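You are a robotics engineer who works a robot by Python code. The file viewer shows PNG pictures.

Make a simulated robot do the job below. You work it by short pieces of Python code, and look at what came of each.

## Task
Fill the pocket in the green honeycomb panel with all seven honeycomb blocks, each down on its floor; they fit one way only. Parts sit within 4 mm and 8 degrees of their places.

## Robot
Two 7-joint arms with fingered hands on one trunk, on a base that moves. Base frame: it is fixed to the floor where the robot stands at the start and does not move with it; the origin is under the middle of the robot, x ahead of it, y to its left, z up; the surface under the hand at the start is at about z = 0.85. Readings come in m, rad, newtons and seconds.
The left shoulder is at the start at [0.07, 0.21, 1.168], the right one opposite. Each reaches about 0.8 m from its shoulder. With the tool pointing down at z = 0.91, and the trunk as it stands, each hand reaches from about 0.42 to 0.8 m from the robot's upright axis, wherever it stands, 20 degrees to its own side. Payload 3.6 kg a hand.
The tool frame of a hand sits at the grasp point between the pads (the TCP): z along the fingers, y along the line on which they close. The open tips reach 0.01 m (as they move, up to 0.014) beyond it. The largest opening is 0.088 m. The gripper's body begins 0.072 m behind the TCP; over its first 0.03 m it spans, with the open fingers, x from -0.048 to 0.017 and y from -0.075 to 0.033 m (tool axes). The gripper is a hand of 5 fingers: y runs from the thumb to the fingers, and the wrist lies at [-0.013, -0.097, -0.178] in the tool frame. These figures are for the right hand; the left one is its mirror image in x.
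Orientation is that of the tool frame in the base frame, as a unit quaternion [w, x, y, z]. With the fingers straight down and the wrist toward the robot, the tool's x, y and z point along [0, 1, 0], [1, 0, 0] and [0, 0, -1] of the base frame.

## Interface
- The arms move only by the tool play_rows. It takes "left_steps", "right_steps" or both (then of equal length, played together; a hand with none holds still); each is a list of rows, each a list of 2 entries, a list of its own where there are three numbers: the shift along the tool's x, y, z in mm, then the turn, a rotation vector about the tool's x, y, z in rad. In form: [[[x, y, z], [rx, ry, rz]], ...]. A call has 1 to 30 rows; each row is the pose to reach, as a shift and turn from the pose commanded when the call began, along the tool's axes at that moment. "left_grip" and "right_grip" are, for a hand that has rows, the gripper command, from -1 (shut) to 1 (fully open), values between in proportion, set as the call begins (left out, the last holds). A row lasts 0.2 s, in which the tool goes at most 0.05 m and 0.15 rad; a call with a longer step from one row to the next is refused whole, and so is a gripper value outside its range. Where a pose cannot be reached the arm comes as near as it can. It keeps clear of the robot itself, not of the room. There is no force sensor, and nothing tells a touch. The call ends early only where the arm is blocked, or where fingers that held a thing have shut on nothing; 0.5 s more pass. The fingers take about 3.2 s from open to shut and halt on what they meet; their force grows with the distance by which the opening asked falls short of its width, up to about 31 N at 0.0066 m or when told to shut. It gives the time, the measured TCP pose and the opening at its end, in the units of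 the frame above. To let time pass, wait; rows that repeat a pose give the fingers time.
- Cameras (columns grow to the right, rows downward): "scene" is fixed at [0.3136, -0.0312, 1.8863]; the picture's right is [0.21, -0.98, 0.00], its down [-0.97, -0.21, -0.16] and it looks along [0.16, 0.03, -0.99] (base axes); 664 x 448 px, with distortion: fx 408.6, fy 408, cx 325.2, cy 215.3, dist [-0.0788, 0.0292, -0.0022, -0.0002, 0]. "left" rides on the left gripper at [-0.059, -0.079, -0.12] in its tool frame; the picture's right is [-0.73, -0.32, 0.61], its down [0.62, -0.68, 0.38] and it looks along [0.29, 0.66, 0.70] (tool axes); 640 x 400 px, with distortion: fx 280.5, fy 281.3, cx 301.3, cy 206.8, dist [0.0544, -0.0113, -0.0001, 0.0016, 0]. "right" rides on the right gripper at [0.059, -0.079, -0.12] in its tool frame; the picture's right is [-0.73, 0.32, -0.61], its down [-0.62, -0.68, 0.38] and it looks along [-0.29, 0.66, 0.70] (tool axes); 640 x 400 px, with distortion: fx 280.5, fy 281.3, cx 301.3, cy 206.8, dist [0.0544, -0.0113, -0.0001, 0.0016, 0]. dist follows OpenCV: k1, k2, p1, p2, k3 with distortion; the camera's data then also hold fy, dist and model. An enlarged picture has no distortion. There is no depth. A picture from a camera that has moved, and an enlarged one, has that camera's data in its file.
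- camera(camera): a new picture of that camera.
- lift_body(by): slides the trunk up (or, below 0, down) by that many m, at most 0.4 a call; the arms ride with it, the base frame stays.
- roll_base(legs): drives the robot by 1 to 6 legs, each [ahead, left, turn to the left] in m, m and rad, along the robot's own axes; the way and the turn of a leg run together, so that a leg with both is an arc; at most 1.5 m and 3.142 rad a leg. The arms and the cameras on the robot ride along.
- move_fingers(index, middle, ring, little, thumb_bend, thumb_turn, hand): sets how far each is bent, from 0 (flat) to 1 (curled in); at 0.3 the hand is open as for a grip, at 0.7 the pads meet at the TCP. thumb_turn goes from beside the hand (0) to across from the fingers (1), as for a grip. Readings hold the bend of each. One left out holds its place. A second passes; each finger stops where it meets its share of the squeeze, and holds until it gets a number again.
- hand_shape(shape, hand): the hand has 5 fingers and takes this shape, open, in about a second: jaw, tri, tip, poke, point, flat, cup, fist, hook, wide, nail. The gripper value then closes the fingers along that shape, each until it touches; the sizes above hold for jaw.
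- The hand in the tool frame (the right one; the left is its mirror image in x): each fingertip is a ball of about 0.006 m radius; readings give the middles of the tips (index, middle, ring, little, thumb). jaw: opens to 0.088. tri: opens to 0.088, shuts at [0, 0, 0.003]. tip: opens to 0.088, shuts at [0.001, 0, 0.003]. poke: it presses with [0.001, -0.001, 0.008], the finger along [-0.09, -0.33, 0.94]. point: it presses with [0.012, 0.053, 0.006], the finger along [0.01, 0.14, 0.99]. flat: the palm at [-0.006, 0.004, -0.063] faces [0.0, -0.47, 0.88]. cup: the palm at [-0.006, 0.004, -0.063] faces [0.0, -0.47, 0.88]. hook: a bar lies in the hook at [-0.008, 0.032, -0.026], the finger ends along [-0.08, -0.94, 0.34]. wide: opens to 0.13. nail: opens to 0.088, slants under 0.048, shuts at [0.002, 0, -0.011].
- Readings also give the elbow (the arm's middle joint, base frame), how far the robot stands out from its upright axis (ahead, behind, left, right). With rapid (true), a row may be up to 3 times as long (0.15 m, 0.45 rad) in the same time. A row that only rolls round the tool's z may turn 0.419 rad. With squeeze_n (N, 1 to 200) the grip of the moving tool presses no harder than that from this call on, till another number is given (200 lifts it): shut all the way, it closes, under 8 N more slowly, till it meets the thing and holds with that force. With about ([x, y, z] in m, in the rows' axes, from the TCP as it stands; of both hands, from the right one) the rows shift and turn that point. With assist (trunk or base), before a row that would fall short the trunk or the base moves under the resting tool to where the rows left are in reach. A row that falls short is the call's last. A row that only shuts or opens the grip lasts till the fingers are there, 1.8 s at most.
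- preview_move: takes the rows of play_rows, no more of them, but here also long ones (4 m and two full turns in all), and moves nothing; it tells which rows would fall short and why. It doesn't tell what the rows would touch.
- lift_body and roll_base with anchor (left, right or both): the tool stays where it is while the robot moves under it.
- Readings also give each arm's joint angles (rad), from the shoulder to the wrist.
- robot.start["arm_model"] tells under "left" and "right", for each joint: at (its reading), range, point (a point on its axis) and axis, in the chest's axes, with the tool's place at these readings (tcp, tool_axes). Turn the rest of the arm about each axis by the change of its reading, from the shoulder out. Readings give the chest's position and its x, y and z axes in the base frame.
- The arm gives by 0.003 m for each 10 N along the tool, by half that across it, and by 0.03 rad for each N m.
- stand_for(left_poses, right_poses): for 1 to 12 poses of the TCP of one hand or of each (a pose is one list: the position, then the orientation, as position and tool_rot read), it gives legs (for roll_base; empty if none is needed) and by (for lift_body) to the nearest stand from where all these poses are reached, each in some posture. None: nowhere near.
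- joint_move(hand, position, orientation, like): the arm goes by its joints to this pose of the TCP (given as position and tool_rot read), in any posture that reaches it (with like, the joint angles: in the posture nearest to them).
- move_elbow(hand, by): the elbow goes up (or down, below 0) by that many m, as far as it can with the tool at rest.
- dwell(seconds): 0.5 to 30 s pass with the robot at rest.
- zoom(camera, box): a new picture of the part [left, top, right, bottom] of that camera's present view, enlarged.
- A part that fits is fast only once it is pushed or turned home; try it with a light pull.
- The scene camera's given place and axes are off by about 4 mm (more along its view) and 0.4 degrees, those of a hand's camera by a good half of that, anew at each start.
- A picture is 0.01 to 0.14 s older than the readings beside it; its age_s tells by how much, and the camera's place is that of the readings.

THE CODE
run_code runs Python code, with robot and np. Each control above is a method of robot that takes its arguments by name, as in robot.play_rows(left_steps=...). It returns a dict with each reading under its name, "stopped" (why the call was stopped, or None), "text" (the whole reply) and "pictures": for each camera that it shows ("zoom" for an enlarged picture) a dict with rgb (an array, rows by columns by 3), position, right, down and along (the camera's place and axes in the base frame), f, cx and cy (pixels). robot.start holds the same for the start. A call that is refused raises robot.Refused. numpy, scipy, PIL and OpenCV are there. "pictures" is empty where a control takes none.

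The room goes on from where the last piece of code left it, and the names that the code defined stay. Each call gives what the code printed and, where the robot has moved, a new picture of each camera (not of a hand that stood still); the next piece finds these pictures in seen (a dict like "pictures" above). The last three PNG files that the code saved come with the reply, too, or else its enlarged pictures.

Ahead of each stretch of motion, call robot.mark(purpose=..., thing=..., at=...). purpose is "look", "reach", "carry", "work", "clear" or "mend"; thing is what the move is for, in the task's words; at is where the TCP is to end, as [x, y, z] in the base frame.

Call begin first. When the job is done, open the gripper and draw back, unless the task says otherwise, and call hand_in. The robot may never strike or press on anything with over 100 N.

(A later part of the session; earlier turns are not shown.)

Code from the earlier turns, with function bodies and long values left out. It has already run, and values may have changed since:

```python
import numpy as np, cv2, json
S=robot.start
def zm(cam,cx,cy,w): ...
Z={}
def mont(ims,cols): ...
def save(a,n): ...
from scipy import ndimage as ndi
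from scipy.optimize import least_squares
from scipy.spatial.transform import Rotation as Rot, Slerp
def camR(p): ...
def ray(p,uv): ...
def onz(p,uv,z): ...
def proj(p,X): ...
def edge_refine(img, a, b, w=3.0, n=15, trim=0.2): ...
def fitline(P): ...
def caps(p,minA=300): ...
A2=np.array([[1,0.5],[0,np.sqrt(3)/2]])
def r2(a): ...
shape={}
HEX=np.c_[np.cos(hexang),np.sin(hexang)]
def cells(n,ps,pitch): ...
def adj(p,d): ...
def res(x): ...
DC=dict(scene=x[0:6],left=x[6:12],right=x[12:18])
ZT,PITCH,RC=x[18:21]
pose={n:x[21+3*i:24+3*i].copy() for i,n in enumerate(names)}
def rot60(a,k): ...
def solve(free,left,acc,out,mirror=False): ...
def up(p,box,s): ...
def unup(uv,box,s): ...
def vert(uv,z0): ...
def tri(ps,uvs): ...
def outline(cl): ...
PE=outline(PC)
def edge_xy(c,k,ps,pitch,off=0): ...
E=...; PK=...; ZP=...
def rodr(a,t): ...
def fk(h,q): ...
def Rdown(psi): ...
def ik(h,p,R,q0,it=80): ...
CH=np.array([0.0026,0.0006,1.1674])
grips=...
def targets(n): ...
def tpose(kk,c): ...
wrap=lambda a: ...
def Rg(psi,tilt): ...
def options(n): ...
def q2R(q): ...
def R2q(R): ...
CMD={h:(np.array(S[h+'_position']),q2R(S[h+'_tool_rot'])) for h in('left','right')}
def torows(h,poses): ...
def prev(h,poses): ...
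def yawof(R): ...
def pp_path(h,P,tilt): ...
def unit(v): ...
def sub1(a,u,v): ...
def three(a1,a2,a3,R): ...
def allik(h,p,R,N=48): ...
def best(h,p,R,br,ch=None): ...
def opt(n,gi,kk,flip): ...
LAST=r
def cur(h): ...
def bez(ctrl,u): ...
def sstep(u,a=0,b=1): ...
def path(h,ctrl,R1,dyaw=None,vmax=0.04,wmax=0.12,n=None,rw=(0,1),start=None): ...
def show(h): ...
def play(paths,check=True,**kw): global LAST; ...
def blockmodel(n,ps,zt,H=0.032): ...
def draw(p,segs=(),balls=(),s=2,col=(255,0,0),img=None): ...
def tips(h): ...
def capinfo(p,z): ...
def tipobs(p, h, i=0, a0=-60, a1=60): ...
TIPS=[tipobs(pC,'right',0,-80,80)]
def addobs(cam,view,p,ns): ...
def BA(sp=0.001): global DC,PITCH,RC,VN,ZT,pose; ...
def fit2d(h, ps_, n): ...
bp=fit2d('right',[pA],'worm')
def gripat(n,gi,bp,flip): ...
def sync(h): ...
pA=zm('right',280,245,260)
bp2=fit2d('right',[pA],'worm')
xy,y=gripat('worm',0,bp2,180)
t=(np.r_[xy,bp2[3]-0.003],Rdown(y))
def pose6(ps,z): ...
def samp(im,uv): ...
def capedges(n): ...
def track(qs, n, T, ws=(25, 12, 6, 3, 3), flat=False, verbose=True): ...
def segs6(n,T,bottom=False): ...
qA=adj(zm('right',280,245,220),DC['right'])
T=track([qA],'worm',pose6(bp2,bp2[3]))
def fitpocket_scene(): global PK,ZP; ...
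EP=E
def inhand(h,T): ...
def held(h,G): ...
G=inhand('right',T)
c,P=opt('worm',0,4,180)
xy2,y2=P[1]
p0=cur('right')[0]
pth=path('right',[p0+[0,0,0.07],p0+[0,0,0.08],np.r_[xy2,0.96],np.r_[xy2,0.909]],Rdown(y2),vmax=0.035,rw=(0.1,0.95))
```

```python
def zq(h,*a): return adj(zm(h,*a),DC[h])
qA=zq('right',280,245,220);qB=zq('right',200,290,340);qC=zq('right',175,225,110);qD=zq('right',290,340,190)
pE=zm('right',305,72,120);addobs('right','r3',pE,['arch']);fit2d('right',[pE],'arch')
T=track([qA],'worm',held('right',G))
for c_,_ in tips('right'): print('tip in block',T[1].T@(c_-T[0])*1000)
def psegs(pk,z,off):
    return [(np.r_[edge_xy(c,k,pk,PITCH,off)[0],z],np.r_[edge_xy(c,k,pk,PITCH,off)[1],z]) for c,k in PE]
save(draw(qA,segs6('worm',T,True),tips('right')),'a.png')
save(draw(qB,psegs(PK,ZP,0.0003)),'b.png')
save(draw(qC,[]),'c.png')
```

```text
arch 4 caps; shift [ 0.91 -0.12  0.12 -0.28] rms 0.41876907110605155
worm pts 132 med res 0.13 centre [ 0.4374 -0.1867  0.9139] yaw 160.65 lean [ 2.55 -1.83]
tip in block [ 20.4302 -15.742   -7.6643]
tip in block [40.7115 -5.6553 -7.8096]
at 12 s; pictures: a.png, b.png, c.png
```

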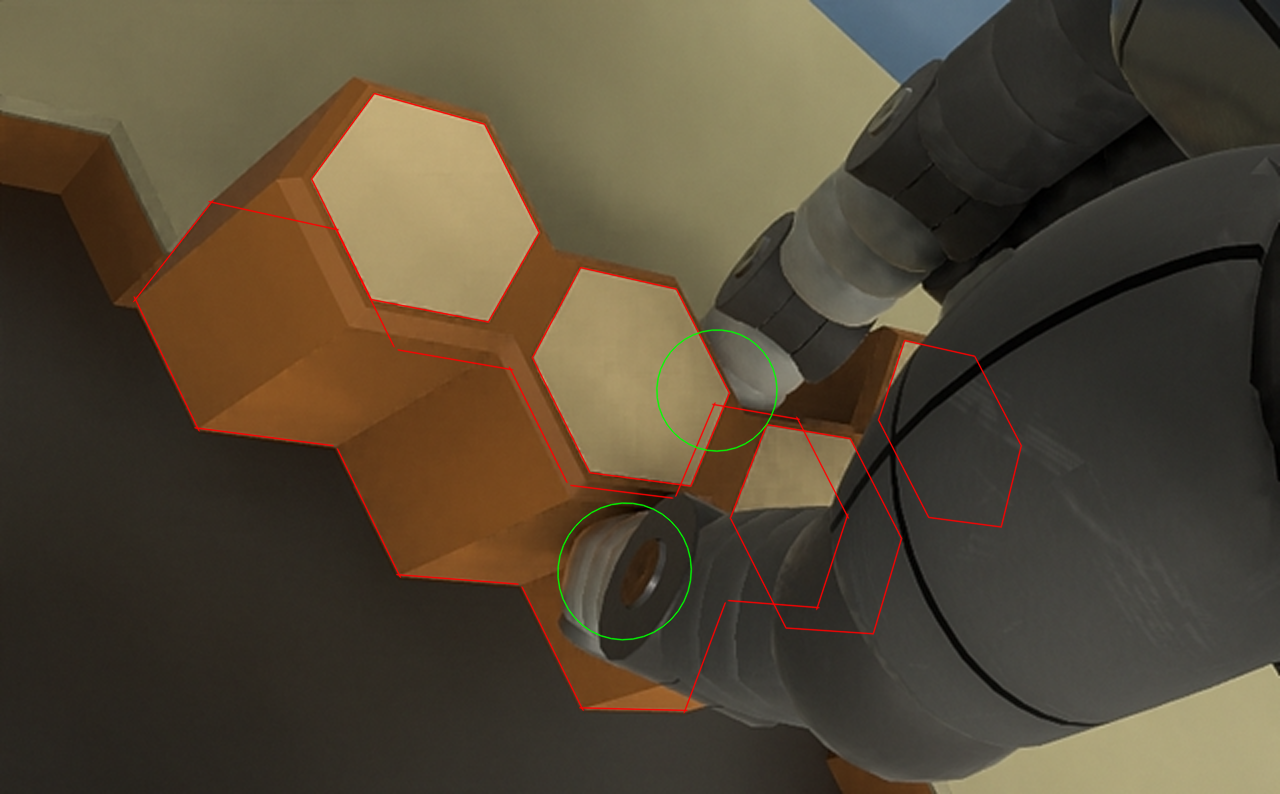

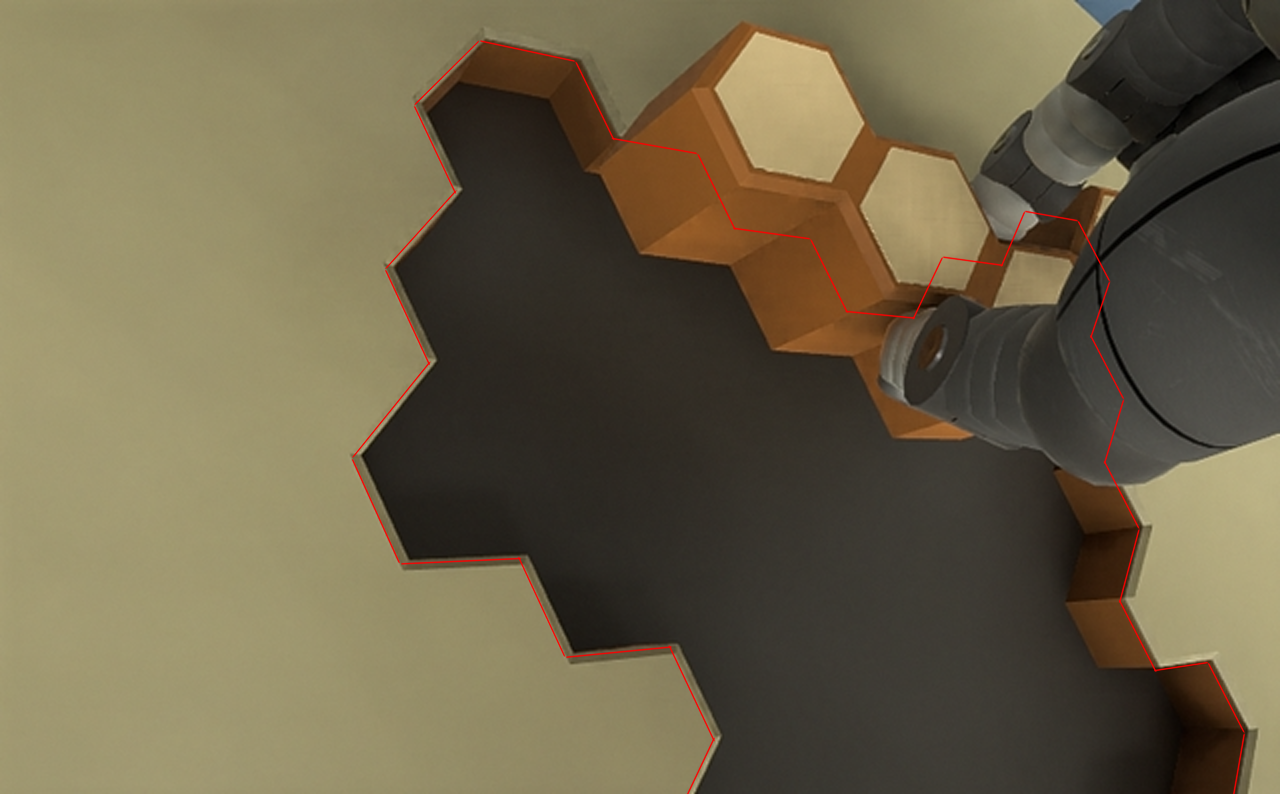

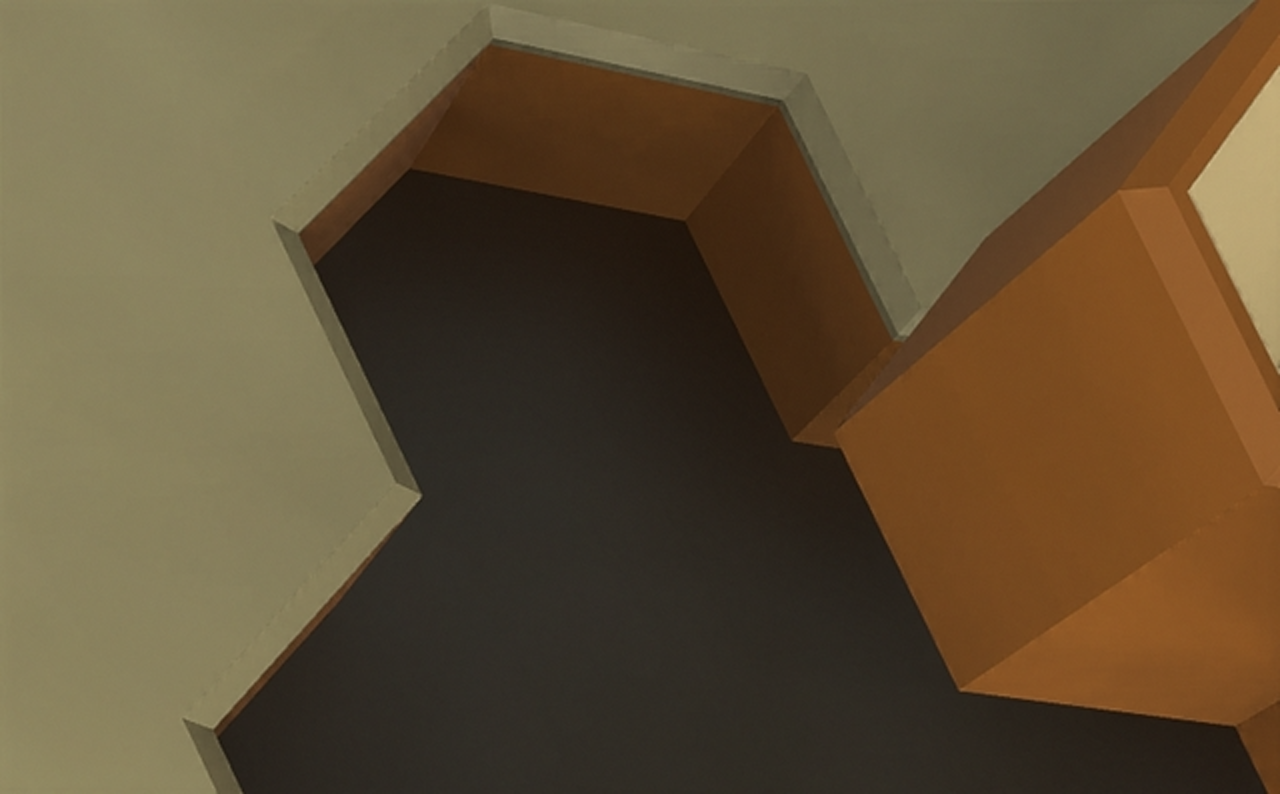

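```python
POFF=0.0
def ptrack(qs,ws=(12,6,3,3),free_off=False):
    E=[]
    for c,k in PE:
        a,b,n=edge_xy(c,k,np.zeros(3),PITCH,0)
        for s in np.linspace(0.2,0.8,7): E.append((np.r_[a+s*(b-a),0],np.r_[unit(b-a),0],np.r_[-n,0]))
    E=np.array(E);x=np.r_[PK[:2],ZP,0,0,PK[2],POFF]
    mk=lambda x:(x[:3],Rot.from_rotvec([x[3],x[4],0]).as_matrix()@Rot.from_rotvec([0,0,x[5]]).as_matrix())
    for w in ws:
        Gs=[];t,R=mk(x)
        for q in qs:
            im=q['rgb'].astype(float);X=t+(E[:,0]-x[6]*E[:,2])@R.T;u=proj(q,X);tg=proj(q,X+1e-4*E[:,1]@R.T)-u;nn=np.c_[-tg[:,1],tg[:,0]];nn/=np.linalg.norm(nn,axis=1)[:,None]
            nn*=np.sign(((proj(q,X+1e-4*E[:,2]@R.T)-u)*nn).sum(1))[:,None]
            o=np.arange(-w-2.5,w+2.51,0.25);V=samp(im,u[:,None]+o[None,:,None]*nn[:,None]);r,g,b=V[...,0],V[...,1],V[...,2]
            green=(g>45)&(g>0.9*r)&(b<0.85*g);org=(r>25)&(g<0.78*r)&(b<0.6*r)
            dark=(g[:,20:]<0.7*g[:,:-20])&(g[:,20:]>0)
            gr=-np.gradient(g,axis=1);sc=gr[:,10:-10]*(green[:,2:-18]&(org[:,20:]|(dark&~green[:,20:])))
            j=(sc*np.exp(-0.5*(o[10:-10]/w)**2)).argmax(1);ok=sc[np.arange(len(j)),j]>1.5;I=np.where(ok)[0];U=[]
            for i in I:
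                sl=slice(j[i]+4,j[i]+17);ww=np.maximum(gr[i,sl]-0.4*gr[i,sl].max(),0);U.append(u[i]+nn[i]*(ww@o[sl])/ww.sum())
            if len(I): Gs.append((q,I,np.array(U),nn[I]))
        def f(x):
            t,R=mk(x);return np.concatenate([((proj(q,t+(E[I,0]-x[6]*E[I,2])@R.T)-U)*N).sum(1) for q,I,U,N in Gs]+[x[3:5]*150,[(x[6]-POFF)*(0 if free_off else 1e6)]])
        s=least_squares(f,x,x_scale=[1e-3]*3+[0.02]*3+[1e-4],loss='cauchy' if w<8 else 'soft_l1',f_scale=max(0.4,w/8));x=s.x
    print('pocket pts',len(s.fun)-3,'med res %.2f'%np.median(np.abs(s.fun)),'shift mm',np.round((x[:3]-np.r_[PK[:2],ZP])*1000,2),'rot deg',np.round(np.degrees(x[3:6]-[0,0,PK[2]]),2),'off %.2f'%(x[6]*1000))
    return mk(x),x
TP,xp=ptrack([qB,qC,qD],free_off=True)
rim=onz(qC,unup([(492,43),(781,104),(899,340)],(0,0),2),xp[2])
for a,uv in zip(rim,unup([(410,169),(686,220),(793,440)],(0,0),2)):
    print('floor',least_squares(lambda z:(proj(qC,np.r_[a[:2],z])[0]-uv),[0.855],x_scale=1e-3).x-xp[2])
# chamfer
cc=TP[0]+TP[1]@np.r_[A2@np.array([-4,1])*PITCH,0]
rim=onz(qC,unup([(492,40),(781,101),(299,233)],(0,0),2),xp[2]);uv=unup([(490,6),(805,74),(274,221)],(0,0),2)
print('chamfer',least_squares(lambda x:(proj(qC,np.array([a+unit((a-cc)*[1,1,0])*x[0]/0.866+[0,0,x[1]] for a in rim]))-uv).ravel(),[.001,.001],x_scale=1e-3).x, xp[2])
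```

```text
pocket pts 215 med res 0.13 shift mm [ 0.84 -0.4   0.51] rot deg [0.01 0.05 0.07] off 0.26
floor [-0.0164]
floor [-0.0162]
floor [-0.0163]
chamfer [0.0011 0.0013] 0.8714817842070759
at 12 s; pictures: none, as the robot has not moved
```

```python
POFF=0.00026;SEAT=0.0157
def goal(TP,kk,c,dz=0,dxy=(0,0)):
    return TP[0]+TP[1]@np.r_[A2@np.array(c)*PITCH+np.array(dxy),SEAT+dz],TP[1]@Rot.from_rotvec([0,0,kk*np.pi/3]).as_matrix()
def blockerr(n,T,TP,kk,c):
    g=goal(TP,kk,c);cm=np.r_[(shape[n]@A2.T*PITCH).mean(0),0];cb=cm-[0,0,0.031]
    e=lambda v:np.round(TP[1].T@(T[0]+T[1]@v-g[0]-g[1]@v)*1000,2)
    print(n,'vs place (pocket axes): top',e(cm),'bottom',e(cb),'rot deg',np.round(np.degrees(TP[1].T@Rot.from_matrix(T[1]@g[1].T).as_rotvec()),2))
def handfor(h,T,g):
    # commanded pose that takes the held block from T to g
    p,R=cur(h);dR=g[1]@T[1].T;return CMD[h][0]+(g[0]+dR@(p-T[0])-p),dR@CMD[h][1]
kk=4;TP,xp=ptrack([qB,qC,qD]);blockerr('worm',T,TP,kk,c);G=inhand('right',T)
p1,R1=handfor('right',T,goal(TP,kk,c,0.0185));print(p1-CMD['right'][0])
play({'right':path('right',[p1+[0,0,0.005],p1],R1,n=3)})
qA=zq('right',280,245,220);qB=zq('right',200,290,340)
T=track([qA],'worm',held('right',G));TP,xp=ptrack([qA,qB]);blockerr('worm',T,TP,kk,c)
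```

```text
pocket pts 215 med res 0.13 shift mm [ 0.84 -0.39  0.51] rot deg [0.01 0.04 0.07] off 0.26
worm vs place (pocket axes): top [ 0.32  1.71 26.74] bottom [-0.89  0.55 26.78] rot deg [-2.14  2.25  0.28]
[-0.0016 -0.0001 -0.0083]
right pos [ 0.4313 -0.189   0.9021] yaw 9.95 err mm [2.6 1.3 1.4] rot err deg [ 0.12 -0.25 -0.09] gap 0.0064
  tips [0.0004, 0.0114, 0.0035] [0.0017, -0.0112, 0.0027] q [1.7, 1.1, -2.098, 2.395, -2.571, 1.087, -1.707] elbow [0.2291, -0.4734, 1.1747] chest [0.003, 0.0, 1.1691] t 13.1
worm pts 132 med res 0.12 centre [ 0.4357 -0.1849  0.9062] yaw 160.19 lean [ 0.12 -0.12]
pocket pts 138 med res 0.11 shift mm [ 1.01 -0.16  0.38] rot deg [0.08 0.14 0.08] off 0.26
worm vs place (pocket axes): top [-1.54  0.04 19.19] bottom [-1.56  0.06 19.19] rot deg [ 0.03  0.03 -0.17]
at 13 s; pictures: scene, right, 467_zoom.png, 468_zoom.png
```

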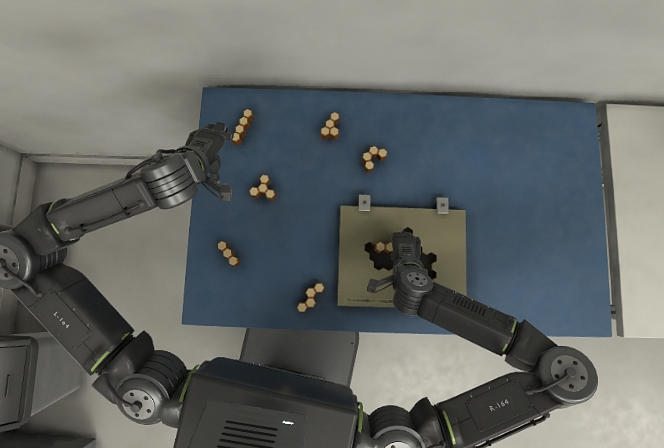

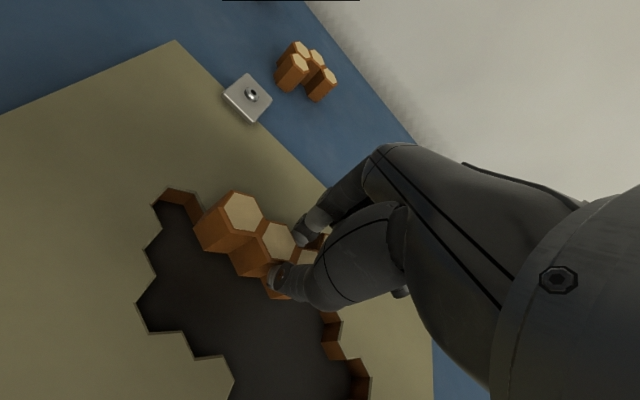

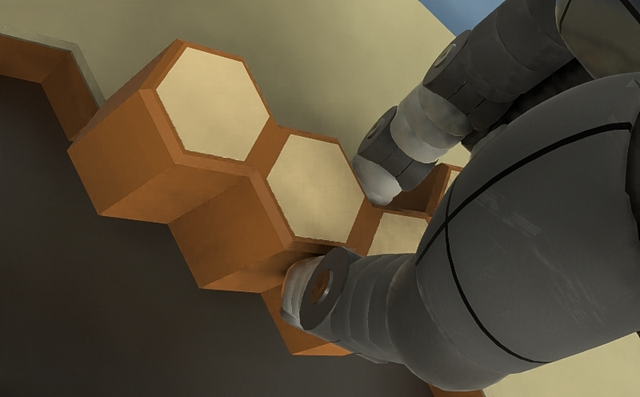

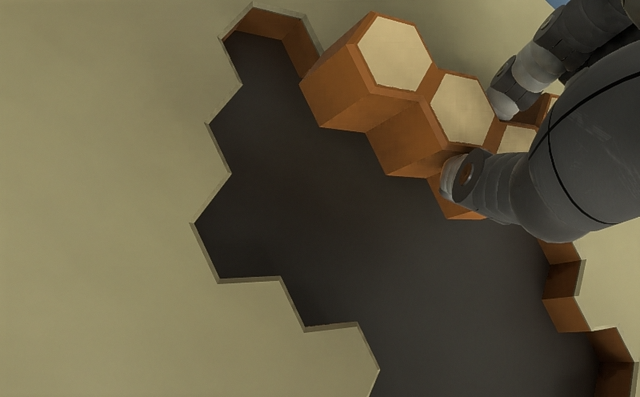

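```python
G=inhand('right',T)
p1,R1=handfor('right',T,goal(TP,kk,c,0.0003))
play({'right':[(p1+[0,0,d],R1) for d in(0.018,0.015,0.010,0.005,0.0015,0)]})
qA=zq('right',280,245,220);qB=zq('right',200,290,340)
T=track([qA],'worm',held('right',G));TP,xp=ptrack([qA,qB]);blockerr('worm',T,TP,kk,c)
```

```text
right pos [ 0.431  -0.1923  0.8824] yaw 9.95 err mm [ 2.1 -0.5  0.6] rot err deg [ 0.16 -0.27 -0.26] gap 0.0064
  tips [0.0004, 0.0114, 0.0035] [0.0017, -0.0112, 0.0027] q [1.644, 1.094, -2.112, 2.37, -2.642, 1.066, -1.682] elbow [0.2314, -0.4723, 1.1692] chest [0.0028, 0.0, 1.1691] t 14.5
worm pts 132 med res 0.12 centre [ 0.4346 -0.1863  0.8877] yaw 160.20 lean [-0.05 -0.2 ]
pocket pts 116 med res 0.09 shift mm [0.59 0.72 0.76] rot deg [ 0.14  0.07 -0.02] off 0.26
worm vs place (pocket axes): top [ 0.5  -1.01  0.17] bottom [ 0.48 -0.94  0.17] rot deg [ 0.13  0.04 -0.06]
at 14 s; pictures: scene, right, 472_zoom.png, 473_zoom.png
```

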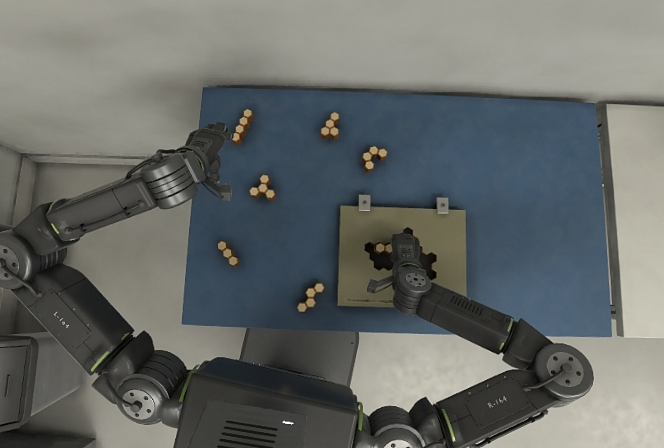

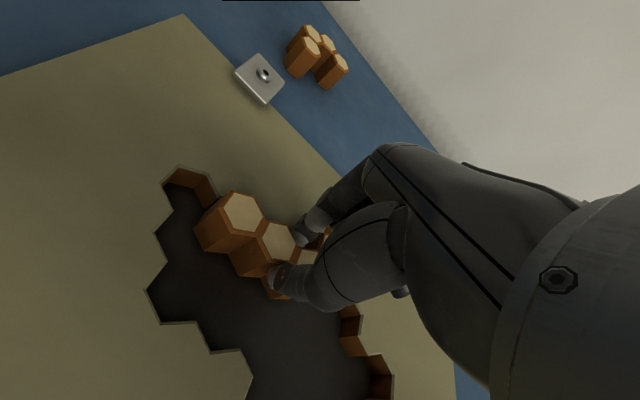

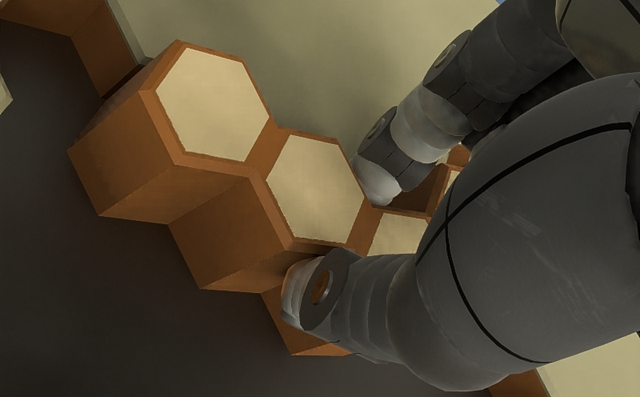

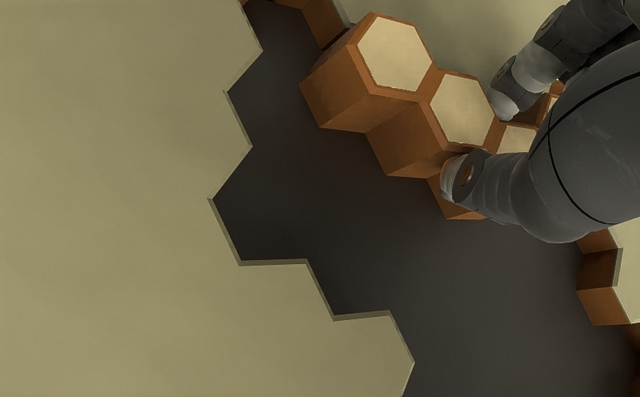

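```python
G=inhand('right',T)
p1,R1=handfor('right',T,goal(TP,kk,c,-0.0002,(-0.0001,0.0004)))
play({'right':[(p1,R1)]})
def look(h,n,T0,kk,c,boxes=None):
    global T,TP,qs
    if boxes is None: boxes=[(280,245,220),(200,260,360),(330,340,200)] if h=='right' else [(325,245,220),(420,260,380),(270,340,200)]
    qs=[zq(h,*b) for b in boxes]
    T=track(qs[:2],n,T0);TP,xp=ptrack(qs);blockerr(n,T,TP,kk,c)
    save(mont([draw(q,segs6(n,T,True)+[(TP[0]+TP[1]@a,TP[0]+TP[1]@b) for a,b in psegs(np.zeros(3),0,POFF)],s=1) for q in qs[:2]],2),'a.png')
look('right','worm',held('right',G),kk,c)
```

```text
right pos [ 0.4301 -0.1905  0.8826] yaw 9.95 err mm [-0.1  0.4  1.2] rot err deg [ 0.22 -0.39 -0.32] gap 0.0071
  tips [0.0016, 0.0104, 0.0043] [0.0017, -0.0112, 0.0027] q [1.642, 1.089, -2.11, 2.367, -2.641, 1.068, -1.679] elbow [0.2341, -0.471, 1.1704] chest [0.0027, 0.0, 1.1691] t 15.2
worm pts 252 med res 0.12 centre [ 0.4359 -0.1856  0.8884] yaw 158.69 lean [-1.29  0.05]
pocket pts 187 med res 0.10 shift mm [1.86 0.81 1.64] rot deg [0.04 0.1  0.18] off 0.26
worm vs place (pocket axes): top [ 0.03 -0.76  0.12] bottom [ 0.21 -0.03  0.13] rot deg [ 1.36 -0.32 -1.76]
at 15 s; pictures: scene, a.png
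```

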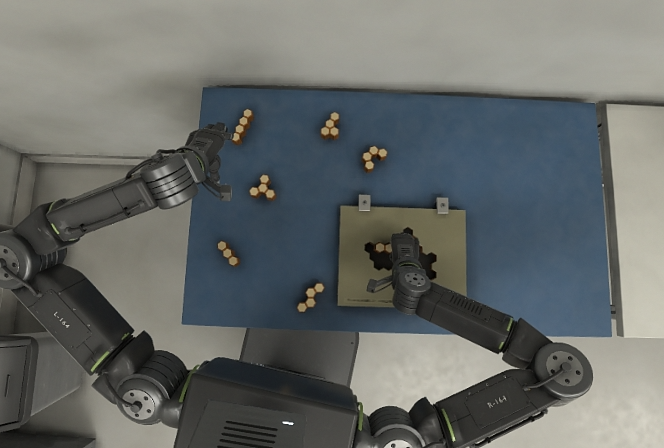

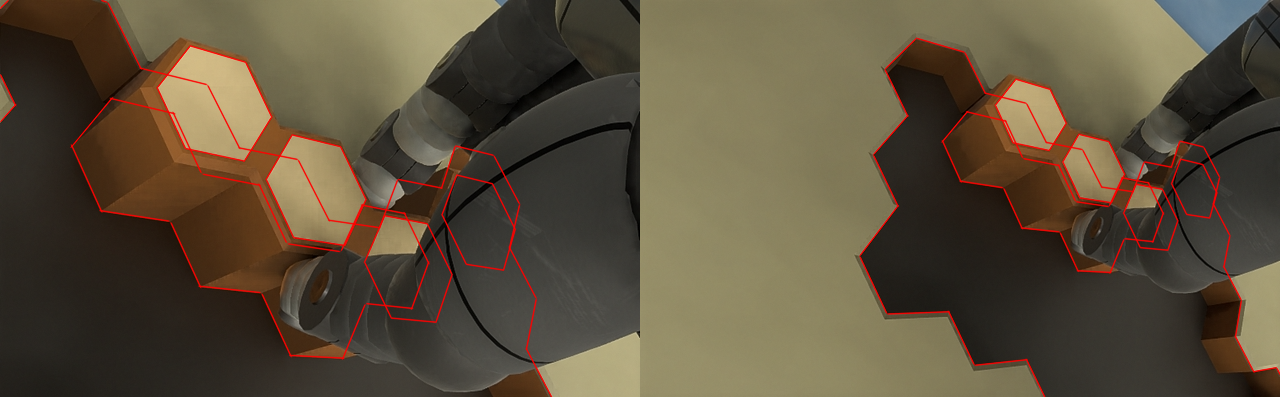

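```python
p0=cur('right')[0]
robot.mark(purpose='clear',thing='bent four-cell honeycomb block',at=[float(p0[0]),float(p0[1]),0.93])
play({'right':[CMD['right']]},right_grip=-0.4)
look('right','worm',T,kk,c)
```

```text
right pos [ 0.4307 -0.1899  0.8808] yaw 10.02 err mm [ 0.5  1.  -0.6] rot err deg [ 0.28 -0.14 -0.25] gap 0.0293
  tips [0.0003, 0.019, 0.0031] [0.0002, -0.0202, 0.0017] q [1.641, 1.089, -2.11, 2.367, -2.642, 1.066, -1.679] elbow [0.2341, -0.471, 1.1704] chest [0.0029, 0.0, 1.1691] t 16.9
worm pts 266 med res 0.13 centre [ 0.4349 -0.1853  0.8875] yaw 158.62 lean [-0.02  0.02]
pocket pts 176 med res 0.09 shift mm [1.07 1.06 1.34] rot deg [ 0.07  0.07 -0.09] off 0.26
worm vs place (pocket axes): top [-0.2  -1.14 -0.54] bottom [-0.14 -1.1  -0.54] rot deg [ 0.07 -0.1  -1.57]
at 17 s; pictures: scene, right, a.png
```

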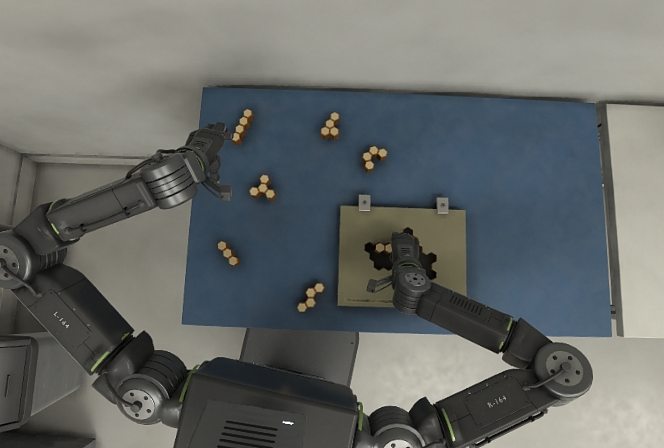

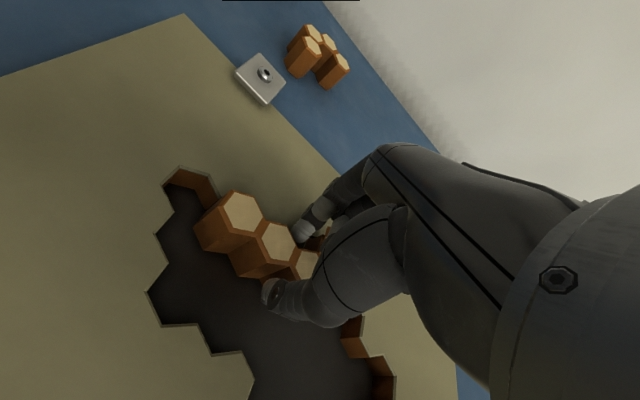

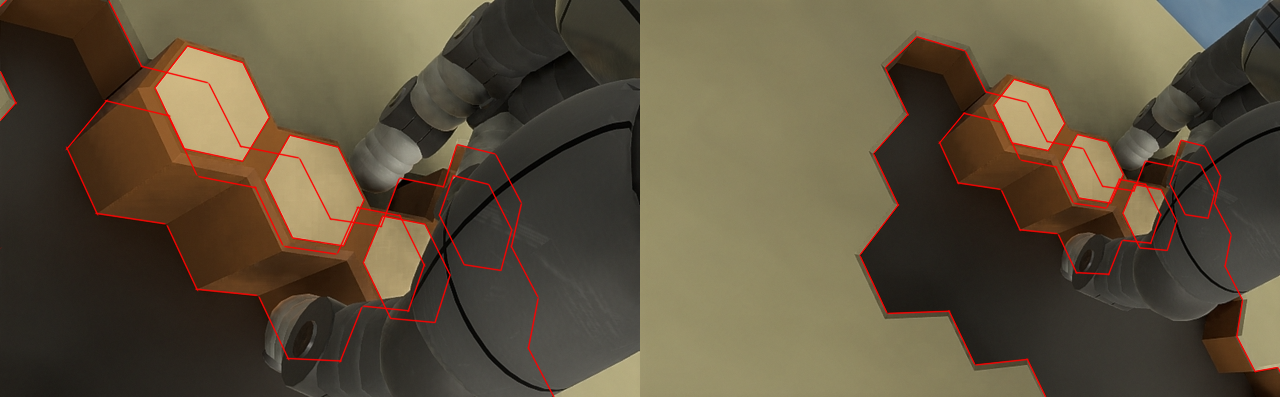

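```python
SEAT=0.0152
PLACED={'worm':(kk,c)}
for gi in(1,2,4,5,6):
    c_,P=opt('arch',gi,5,180)
    for xy,y in P:
        for br in(1,-1):
            b=best('right',np.r_[xy,0.9],Rdown(y),br)
            if b: print(gi,round(np.degrees(y)),br,'%.2f'%b[0],np.round(b[1],2),np.round(b[2]+CH,2))
c_,P=opt('arch',2,5,180)
b0=best('right',np.array([0.45,-0.18,0.96]),Rdown(0.1),1);b1=best('right',np.r_[P[0][0],0.96],Rdown(P[0][1]),-1)
print(b0,b1)
for u in np.linspace(0,1,11):
    t,R,_,_=fk('right',b0[1]*(1-u)+b1[1]*u);print(np.round(t+CH,3),np.round(t+CH+R@[0.059,-0.079,-0.12],3),np.round(R[:,2],2))
print('carry')
for u in np.linspace(0,1,9):
    b=best('right',np.r_[P[0][0]*(1-u)+P[1][0]*u,0.94],Rdown(P[0][1]*(1-u)+P[1][1]*u),-1);print('%.2f'%b[0],np.round(b[1],2))
```

```text
1 -34 1 0.28 [ 1.79  0.16 -2.29  1.24 -1.83  1.08 -1.31] [ 0.37 -0.24  1.22]
1 -34 -1 0.28 [ 1.79  0.16 -2.29  1.24  1.31 -1.08  1.84] [ 0.37 -0.24  1.22]
1 100 1 0.38 [ 1.79  1.17 -2.14  1.79 -0.86  1.03  1.66] [ 0.21 -0.48  1.18]
1 100 -1 0.38 [ 1.79  1.17 -2.14  1.79  2.28 -1.03 -1.48] [ 0.21 -0.48  1.18]
2 -34 1 0.30 [ 1.75  0.1  -2.27  1.13 -1.8   1.09 -1.36] [ 0.38 -0.22  1.21]
2 -34 -1 0.30 [ 1.75  0.1  -2.27  1.13  1.34 -1.09  1.78] [ 0.38 -0.22  1.21]
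2 100 1 0.33 [ 1.88  1.23 -2.24  1.87 -0.88  1.01  1.66] [ 0.19 -0.49  1.19]
2 100 -1 0.33 [ 1.88  1.23 -2.24  1.87  2.27 -1.01 -1.48] [ 0.19 -0.49  1.19]
4 -64 1 0.10 [ 1.77 -0.11 -2.47  0.92 -1.41  1.3  -1.06] [ 0.37 -0.16  1.21]
4 -64 -1 0.10 [ 1.77 -0.11 -2.47  0.92  1.73 -1.3   2.09] [ 0.37 -0.16  1.21]
4 70 1 0.54 [ 1.71  1.4  -2.02  1.98 -1.15  0.8   2.22] [ 0.15 -0.51  1.17]
4 70 -1 0.54 [ 1.71  1.4  -2.02  1.98  1.99 -0.8  -0.92] [ 0.15 -0.51  1.17]
5 -4 1 0.52 [ 1.66  0.35 -2.05  1.26 -2.    0.86 -1.88] [ 0.37 -0.29  1.18]
5 -4 -1 0.52 [ 1.66  0.35 -2.05  1.26  1.14 -0.86  1.27] [ 0.37 -0.29  1.18]
5 130 1 0.19 [ 1.87  0.97 -2.28  1.72 -0.76  1.23  1.24] [ 0.26 -0.45  1.21]
5 130 -1 0.19 [ 1.87  0.97 -2.28  1.72  2.38 -1.23 -1.9 ] [ 0.26 -0.45  1.21]
6 26 1 0.32 [ 1.64  0.4  -2.03  1.19 -1.62  0.59 -2.68] [ 0.36 -0.31  1.18]
6 26 -1 0.67 [ 1.57  0.43 -1.89  1.19  1.42 -0.67  0.44] [ 0.36 -0.31  1.16]
6 160 1 0.07 [-1.06  2.49  0.47  1.69 -0.58  1.26  0.68] [ 0.3  -0.39  1.27]
6 160 -1 0.07 [-1.06  2.49  0.47  1.69  2.56 -1.26 -2.46] [ 0.3  -0.39  1.27]
(np.float64(0.17319710202462968), array([-0.7884,  2.3773,  0.5306,  2.3401, -2.2814,  0.8062, -1.4269]), array([ 0.2482, -0.4124,  0.1462])) (np.float64(0.281152155755946), array([ 1.8845,  0.1128, -2.267 ,  1.1804,  1.4491, -1.1326,  1.722 ]), array([ 0.3646, -0.223 ,  0.0782]))
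[ 0.45 -0.18  0.96] [ 0.366 -0.129  1.08 ] [-0.  0. -1.]
[ 0.469 -0.248  0.986] [ 0.434 -0.231  1.136] [ 0.06  0.53 -0.85]
[ 0.498 -0.299  1.018] [ 0.459 -0.365  1.154] [ 0.48  0.8  -0.36]
[ 0.533 -0.354  1.033] [ 0.45  -0.467  1.098] [0.86 0.49 0.12]
[ 0.569 -0.39   1.007] [ 0.443 -0.48   0.999] [ 0.98 -0.06  0.18]
[ 0.608 -0.373  0.948] [ 0.458 -0.404  0.92 ] [ 0.91 -0.37 -0.18]
[ 0.642 -0.296  0.891] [ 0.487 -0.285  0.899] [ 0.72 -0.29 -0.62]
[ 0.657 -0.194  0.861] [ 0.518 -0.169  0.924] [ 0.44 -0.08 -0.89]
[ 0.655 -0.114  0.861] [ 0.548 -0.077  0.968] [ 0.15  0.05 -0.99]
[ 0.652 -0.08   0.891] [ 0.584 -0.016  1.015] [-0.01  0.05 -1.  ]
[ 0.658 -0.084  0.96 ] [0.625 0.009 1.08 ] [ 0.  0. -1.]
carry
0.30 [ 1.84  0.11 -2.27  1.17  1.41 -1.12  1.75]
0.35 [ 1.89  0.34 -2.22  1.5   1.21 -1.    1.65]
0.43 [ 1.78  0.61 -2.02  1.71  1.03 -0.98  1.36]
0.53 [ 1.71  0.82 -1.91  1.85  1.06 -0.88  0.98]
0.59 [ 1.73  0.97 -1.94  1.92  1.27 -0.73  0.52]
0.57 [ 1.75  1.1  -1.96  1.94  1.61 -0.69 -0.07]
0.58 [ 1.76  1.19 -1.97  1.93  1.93 -0.78 -0.62]
0.46 [ 1.76  1.25 -1.96  1.91  2.12 -0.96 -1.04]
0.30 [-0.8   2.08  0.4   1.9   2.56 -0.93 -1.63]
at 17 s; pictures: none, as the robot has not moved
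```

```python
grips['arch'][2]=((1-0.12,0.5+0.06),60,47)
c,P=opt('arch',2,5,180);kk=5
p0=CMD['right'][0]
pth=path('right',[p0+[0,0,0.05],p0+[0.0,0.0,0.07],np.array([0.50,-0.165,0.975])],Rdown(np.radians(-3)),rw=(0.3,1))
play({'right':pth},right_grip=0.45)
q0=np.array(LAST['right_joint angles']);b1=best('right',np.r_[P[0][0],0.965],Rdown(P[0][1]),-1);print(b1)
for u in np.linspace(0,1,11):
    t,R,_,_=fk('right',q0*(1-u)+b1[1]*u);print(np.round(t+CH,3),np.round(t+CH+R@[0.059,-0.079,-0.12],3),np.round(R[:,2],2))
```

```text
right pos [ 0.501  -0.1652  0.9739] yaw -2.92 err mm [ 1.  -0.2 -1.1] rot err deg [-0.01 -0.32  0.08] gap 0.0616
  tips [0.0005, 0.0364, 0.003] [0.0003, -0.0383, 0.0019] q [1.854, 0.888, -1.95, 2.169, -2.182, 1.22, -1.651] elbow [0.28, -0.4295, 1.2163] chest [0.0022, 0.0003, 1.1676] t 19.0
(np.float64(0.2789779638426233), array([ 1.8994,  0.121 , -2.2688,  1.196 ,  1.455 , -1.1347,  1.7215]), array([ 0.3633, -0.2255,  0.0825]))
[ 0.497 -0.164  0.977] [ 0.42  -0.101  1.096] [ 0.01  0.   -1.  ]
[ 0.474 -0.094  0.964] [ 0.452 -0.079  1.117] [-0.21  0.46 -0.86]
[ 0.473 -0.03   0.982] [ 0.498 -0.076  1.128] [-0.2   0.83 -0.53]
[0.501 0.017 1.014] [ 0.54  -0.09   1.119] [ 0.09  0.98 -0.18]
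[0.553 0.039 1.041] [ 0.563 -0.108  1.093] [0.51 0.86 0.01]
[0.613 0.035 1.054] [ 0.563 -0.112  1.063] [ 0.85  0.53 -0.04]
[0.664 0.011 1.049] [ 0.551 -0.096  1.044] [ 0.95  0.13 -0.28]
[ 0.695 -0.023  1.031] [ 0.546 -0.062  1.042] [ 0.8  -0.16 -0.58]
[ 0.703 -0.055  1.006] [ 0.559 -0.024  1.055] [ 0.5  -0.26 -0.83]
[ 0.689 -0.078  0.983] [0.589 0.001 1.072] [ 0.2  -0.18 -0.96]
[ 0.656 -0.086  0.965] [0.623 0.007 1.085] [ 0.  0. -1.]
at 19 s; pictures: scene, right
```

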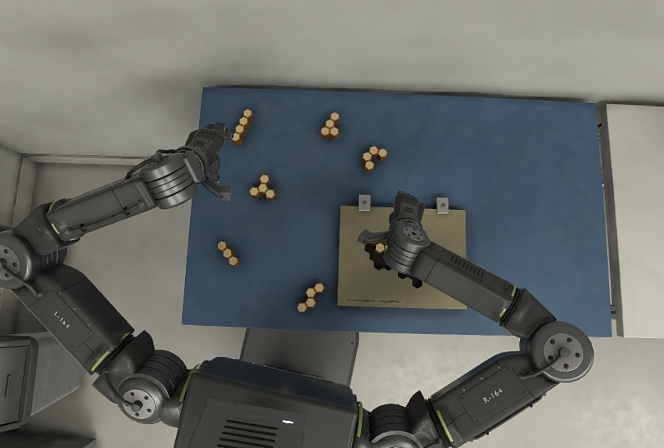

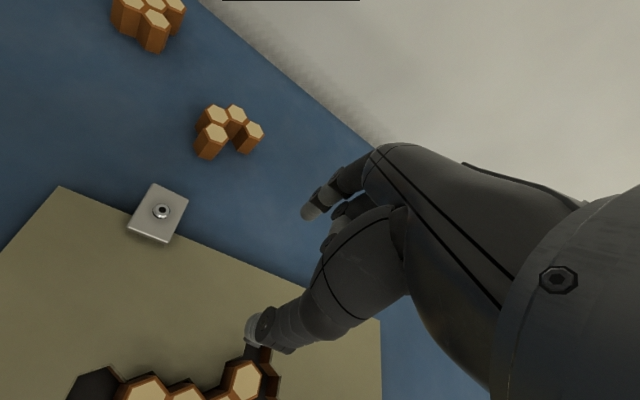

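```python
pE=zm('right',228,130,120);addobs('right','r4',pE,['arch']);fit2d('right',[pE],'arch')
TIPS.append(tipobs(zm('right',310,215,110),'right',0,-80,80))
xy,y=P[0]
robot.mark(purpose='reach',thing='arch-shaped honeycomb block',at=[*map(float,xy),0.88])
b1=best('right',np.r_[xy,0.945],Rdown(y),-1);print(b1[1])
LAST=robot.joint_move(hand='right',position=[*map(float,xy),0.945],orientation=R2q(Rdown(y)),like=[1.86,0.15,-2.2,1.19,1.42,-1.13,1.74])
CMD['right']=(np.r_[xy,0.945],Rdown(y));show('right');print(LAST['stopped'])
pA=zm('right',230,275,260);addobs('right','r5',pA,['arch']);bp=fit2d('right',[pA],'arch')
```

```text
arch 4 caps; shift [1.88 0.1  0.02 0.38] rms 0.28166438770271074
tip fit [-0.8323  1.2145  5.6791] 0.03252129665301151
[ 1.8575  0.1177 -2.2706  1.1868  1.4193 -1.1203  1.7461]
right pos [ 0.6563 -0.0856  0.9446] yaw -33.54 err mm [ 0.2  0.8 -0.4] rot err deg [-0.3  -0.16  0.26] gap 0.0621
  tips [-0.0001, 0.0374, 0.0027] [0.0003, -0.0383, 0.0019] q [1.82, 0.166, -2.168, 1.22, 1.318, -1.19, 1.751] elbow [0.3712, -0.2407, 1.2305] chest [0.0036, 0.0013, 1.1675] t 23.5
None
arch 3 caps; shift [ 1.79 -0.43  0.13  0.45] rms 0.1672730608024836
at 23 s; pictures: scene, right, 490_zoom.png, 491_zoom.png, 493_zoom.png
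```

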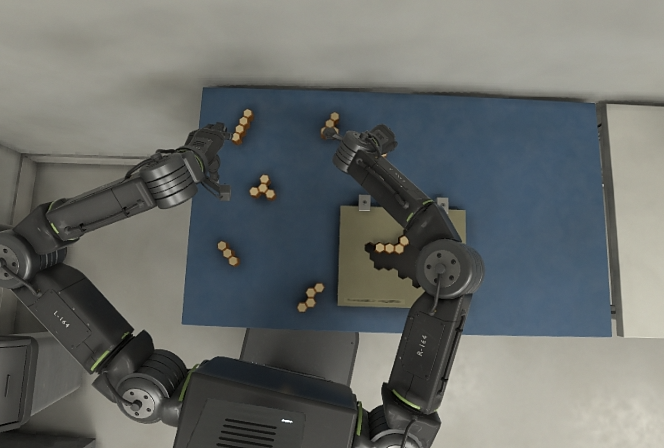

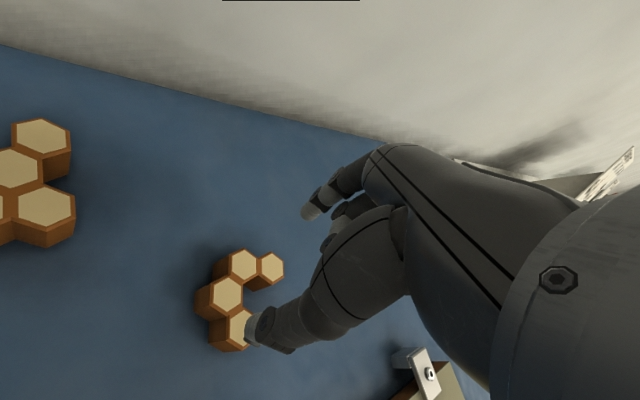

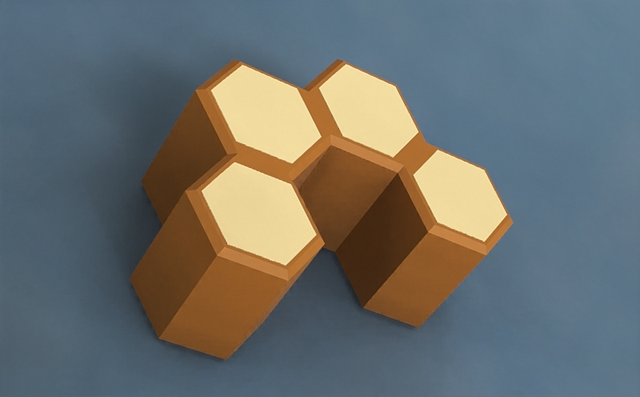

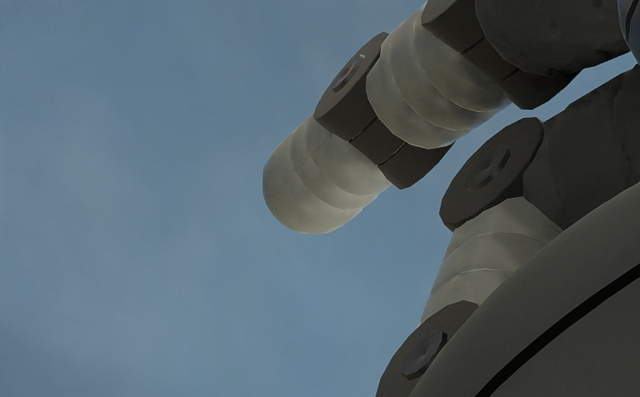

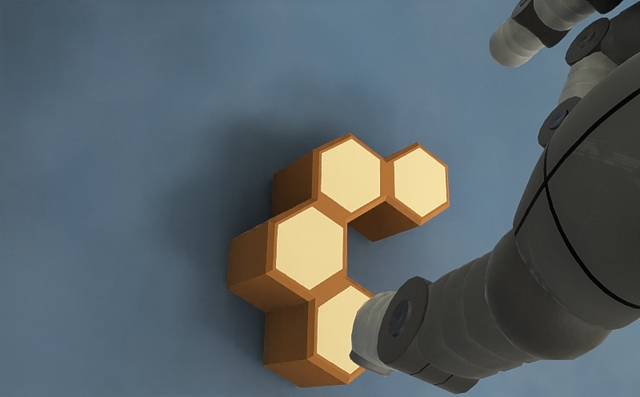

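```python
MOUNT={}
for h,sx in(('right',1),('left',-1)):
    Rc=camR(S['pictures'][h]);Rt=q2R(S[h+'_tool_rot']);MOUNT[h]=(np.array([0.059*sx,-0.079,-0.12]),Rt.T@Rc)
    print(h,Rt.T@(S['pictures'][h]['position']-S[h+'_position']))
    MOUNT[h]=(Rt.T@(S['pictures'][h]['position']-S[h+'_position']),Rt.T@Rc)
def curcam(h):
    p=robot.camera(camera=h)['pictures'][h];R=camR(p)@MOUNT[h][1].T;return p['position']-R@MOUNT[h][0],R
print(curcam('right')[0],cur('right')[0])
BA(sp=0.00002);fitpocket_scene()
bp=fit2d('right',[pA],'arch');xy,y=gripat('arch',2,bp,180)
play({'right':path('right',[np.r_[xy,0.92],np.r_[xy,bp[3]-0.0025]],Rdown(y),n=5)})
def pickerr(h,n,gi,flip,box=None):
    global bp,qA
    p=zm(h,*(box or ((280,260,260) if h=='right' else (325,260,260))));qA=adj(p,DC[h])
    T=track([qA],n,pose6(bp,bp[3]),flat=True);bp=np.r_[T[0][:2],np.arctan2(T[1][1,0],T[1][0,0]),T[0][2]]
    xy,y=gripat(n,gi,bp,flip);pc,Rc=curcam(h);d=np.r_[xy,bp[3]]-pc
    print('grip point (top) from TCP, hand-yaw axes mm',np.round(Rdown(y).T@d*1000,2),'yaw err',np.degrees(wrap(y-yawof(Rc))))
    save(draw(qA,segs6(n,T),tips(h)),'a.png');return d
d=pickerr('right','arch',2,180)
```

```text
right [ 0.0576 -0.0799 -0.1194]
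left [-0.0586 -0.0782 -0.1195]
[ 0.6575 -0.0858  0.9455] [ 0.6563 -0.0856  0.9446]
0.6646977462037411
[[ 0.0078  0.0023 -0.0063  0.0016  0.0011 -0.007 ]
 [ 0.0018 -0.001   0.0006 -0.0009  0.0002  0.0001]
 [ 0.0007  0.0003 -0.0008 -0.0019 -0.0002 -0.0035]]
[881.8071  24.0147  10.9708] [0.6761 0.0182 0.0095 0.7445 0.5861 1.5574]
['left0', 'r1', 'r2', 'r3', 'r4', 'r5', 'right0']
[[ 0.0004 -0.0002  0.0001 -0.0002  0.0001  0.    ]
 [ 0.0006  0.0004  0.0001  0.0011 -0.0007  0.0001]
 [ 0.001  -0.0005 -0.0003 -0.0001 -0.0003 -0.    ]
 [-0.0004 -0.0004 -0.     -0.0004  0.0013  0.0009]
 [-0.0003  0.0007 -0.0002 -0.0003  0.0003 -0.0008]
 [-0.0003  0.0005  0.0002 -0.0011  0.0004  0.0001]
 [-0.0002 -0.0001 -0.     -0.0002 -0.0009 -0.001 ]]
bar4 [0.6969 0.2523] 168.49490330811818
pistol [0.737  0.0263] 160.60829980731017
arch [ 0.6664 -0.1155] 86.29087985401056
prop [0.5091 0.1638] 3.8043120858972563
bar3 [0.3444 0.2289] -129.89343449432556
worm [0.3395 0.115 ] -131.01717419165442
wave [ 0.2961 -0.0302] 132.16116263966256
pocket [ 0.4147 -0.2184] -79.64573685910008 0.8702560802858478 0.23930565759970485
arch 3 caps; shift [0.58 0.05 0.06 0.55] rms 0.16047088462288492
right pos [ 0.6579 -0.0861  0.8796] yaw -33.54 err mm [ 0.8  0.8 -0.3] rot err deg [0.15 0.21 0.11] gap 0.0621
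  tips [-0.0001, 0.0374, 0.0027] [0.0003, -0.0383, 0.0019] q [1.662, 0.152, -2.142, 1.141, 1.197, -1.148, 1.787] elbow [0.3778, -0.2327, 1.1788] chest [0.0036, 0.0013, 1.1675] t 25.0
arch pts 128 med res 0.09 centre [ 0.6525 -0.0944  0.8817] yaw 86.41 lean [ 0. -0.]
grip point (top) from TCP, hand-yaw axes mm [-2.07 -0.84 -1.51] yaw err -0.13584484937478203
at 25 s; pictures: scene, right, a.png
```

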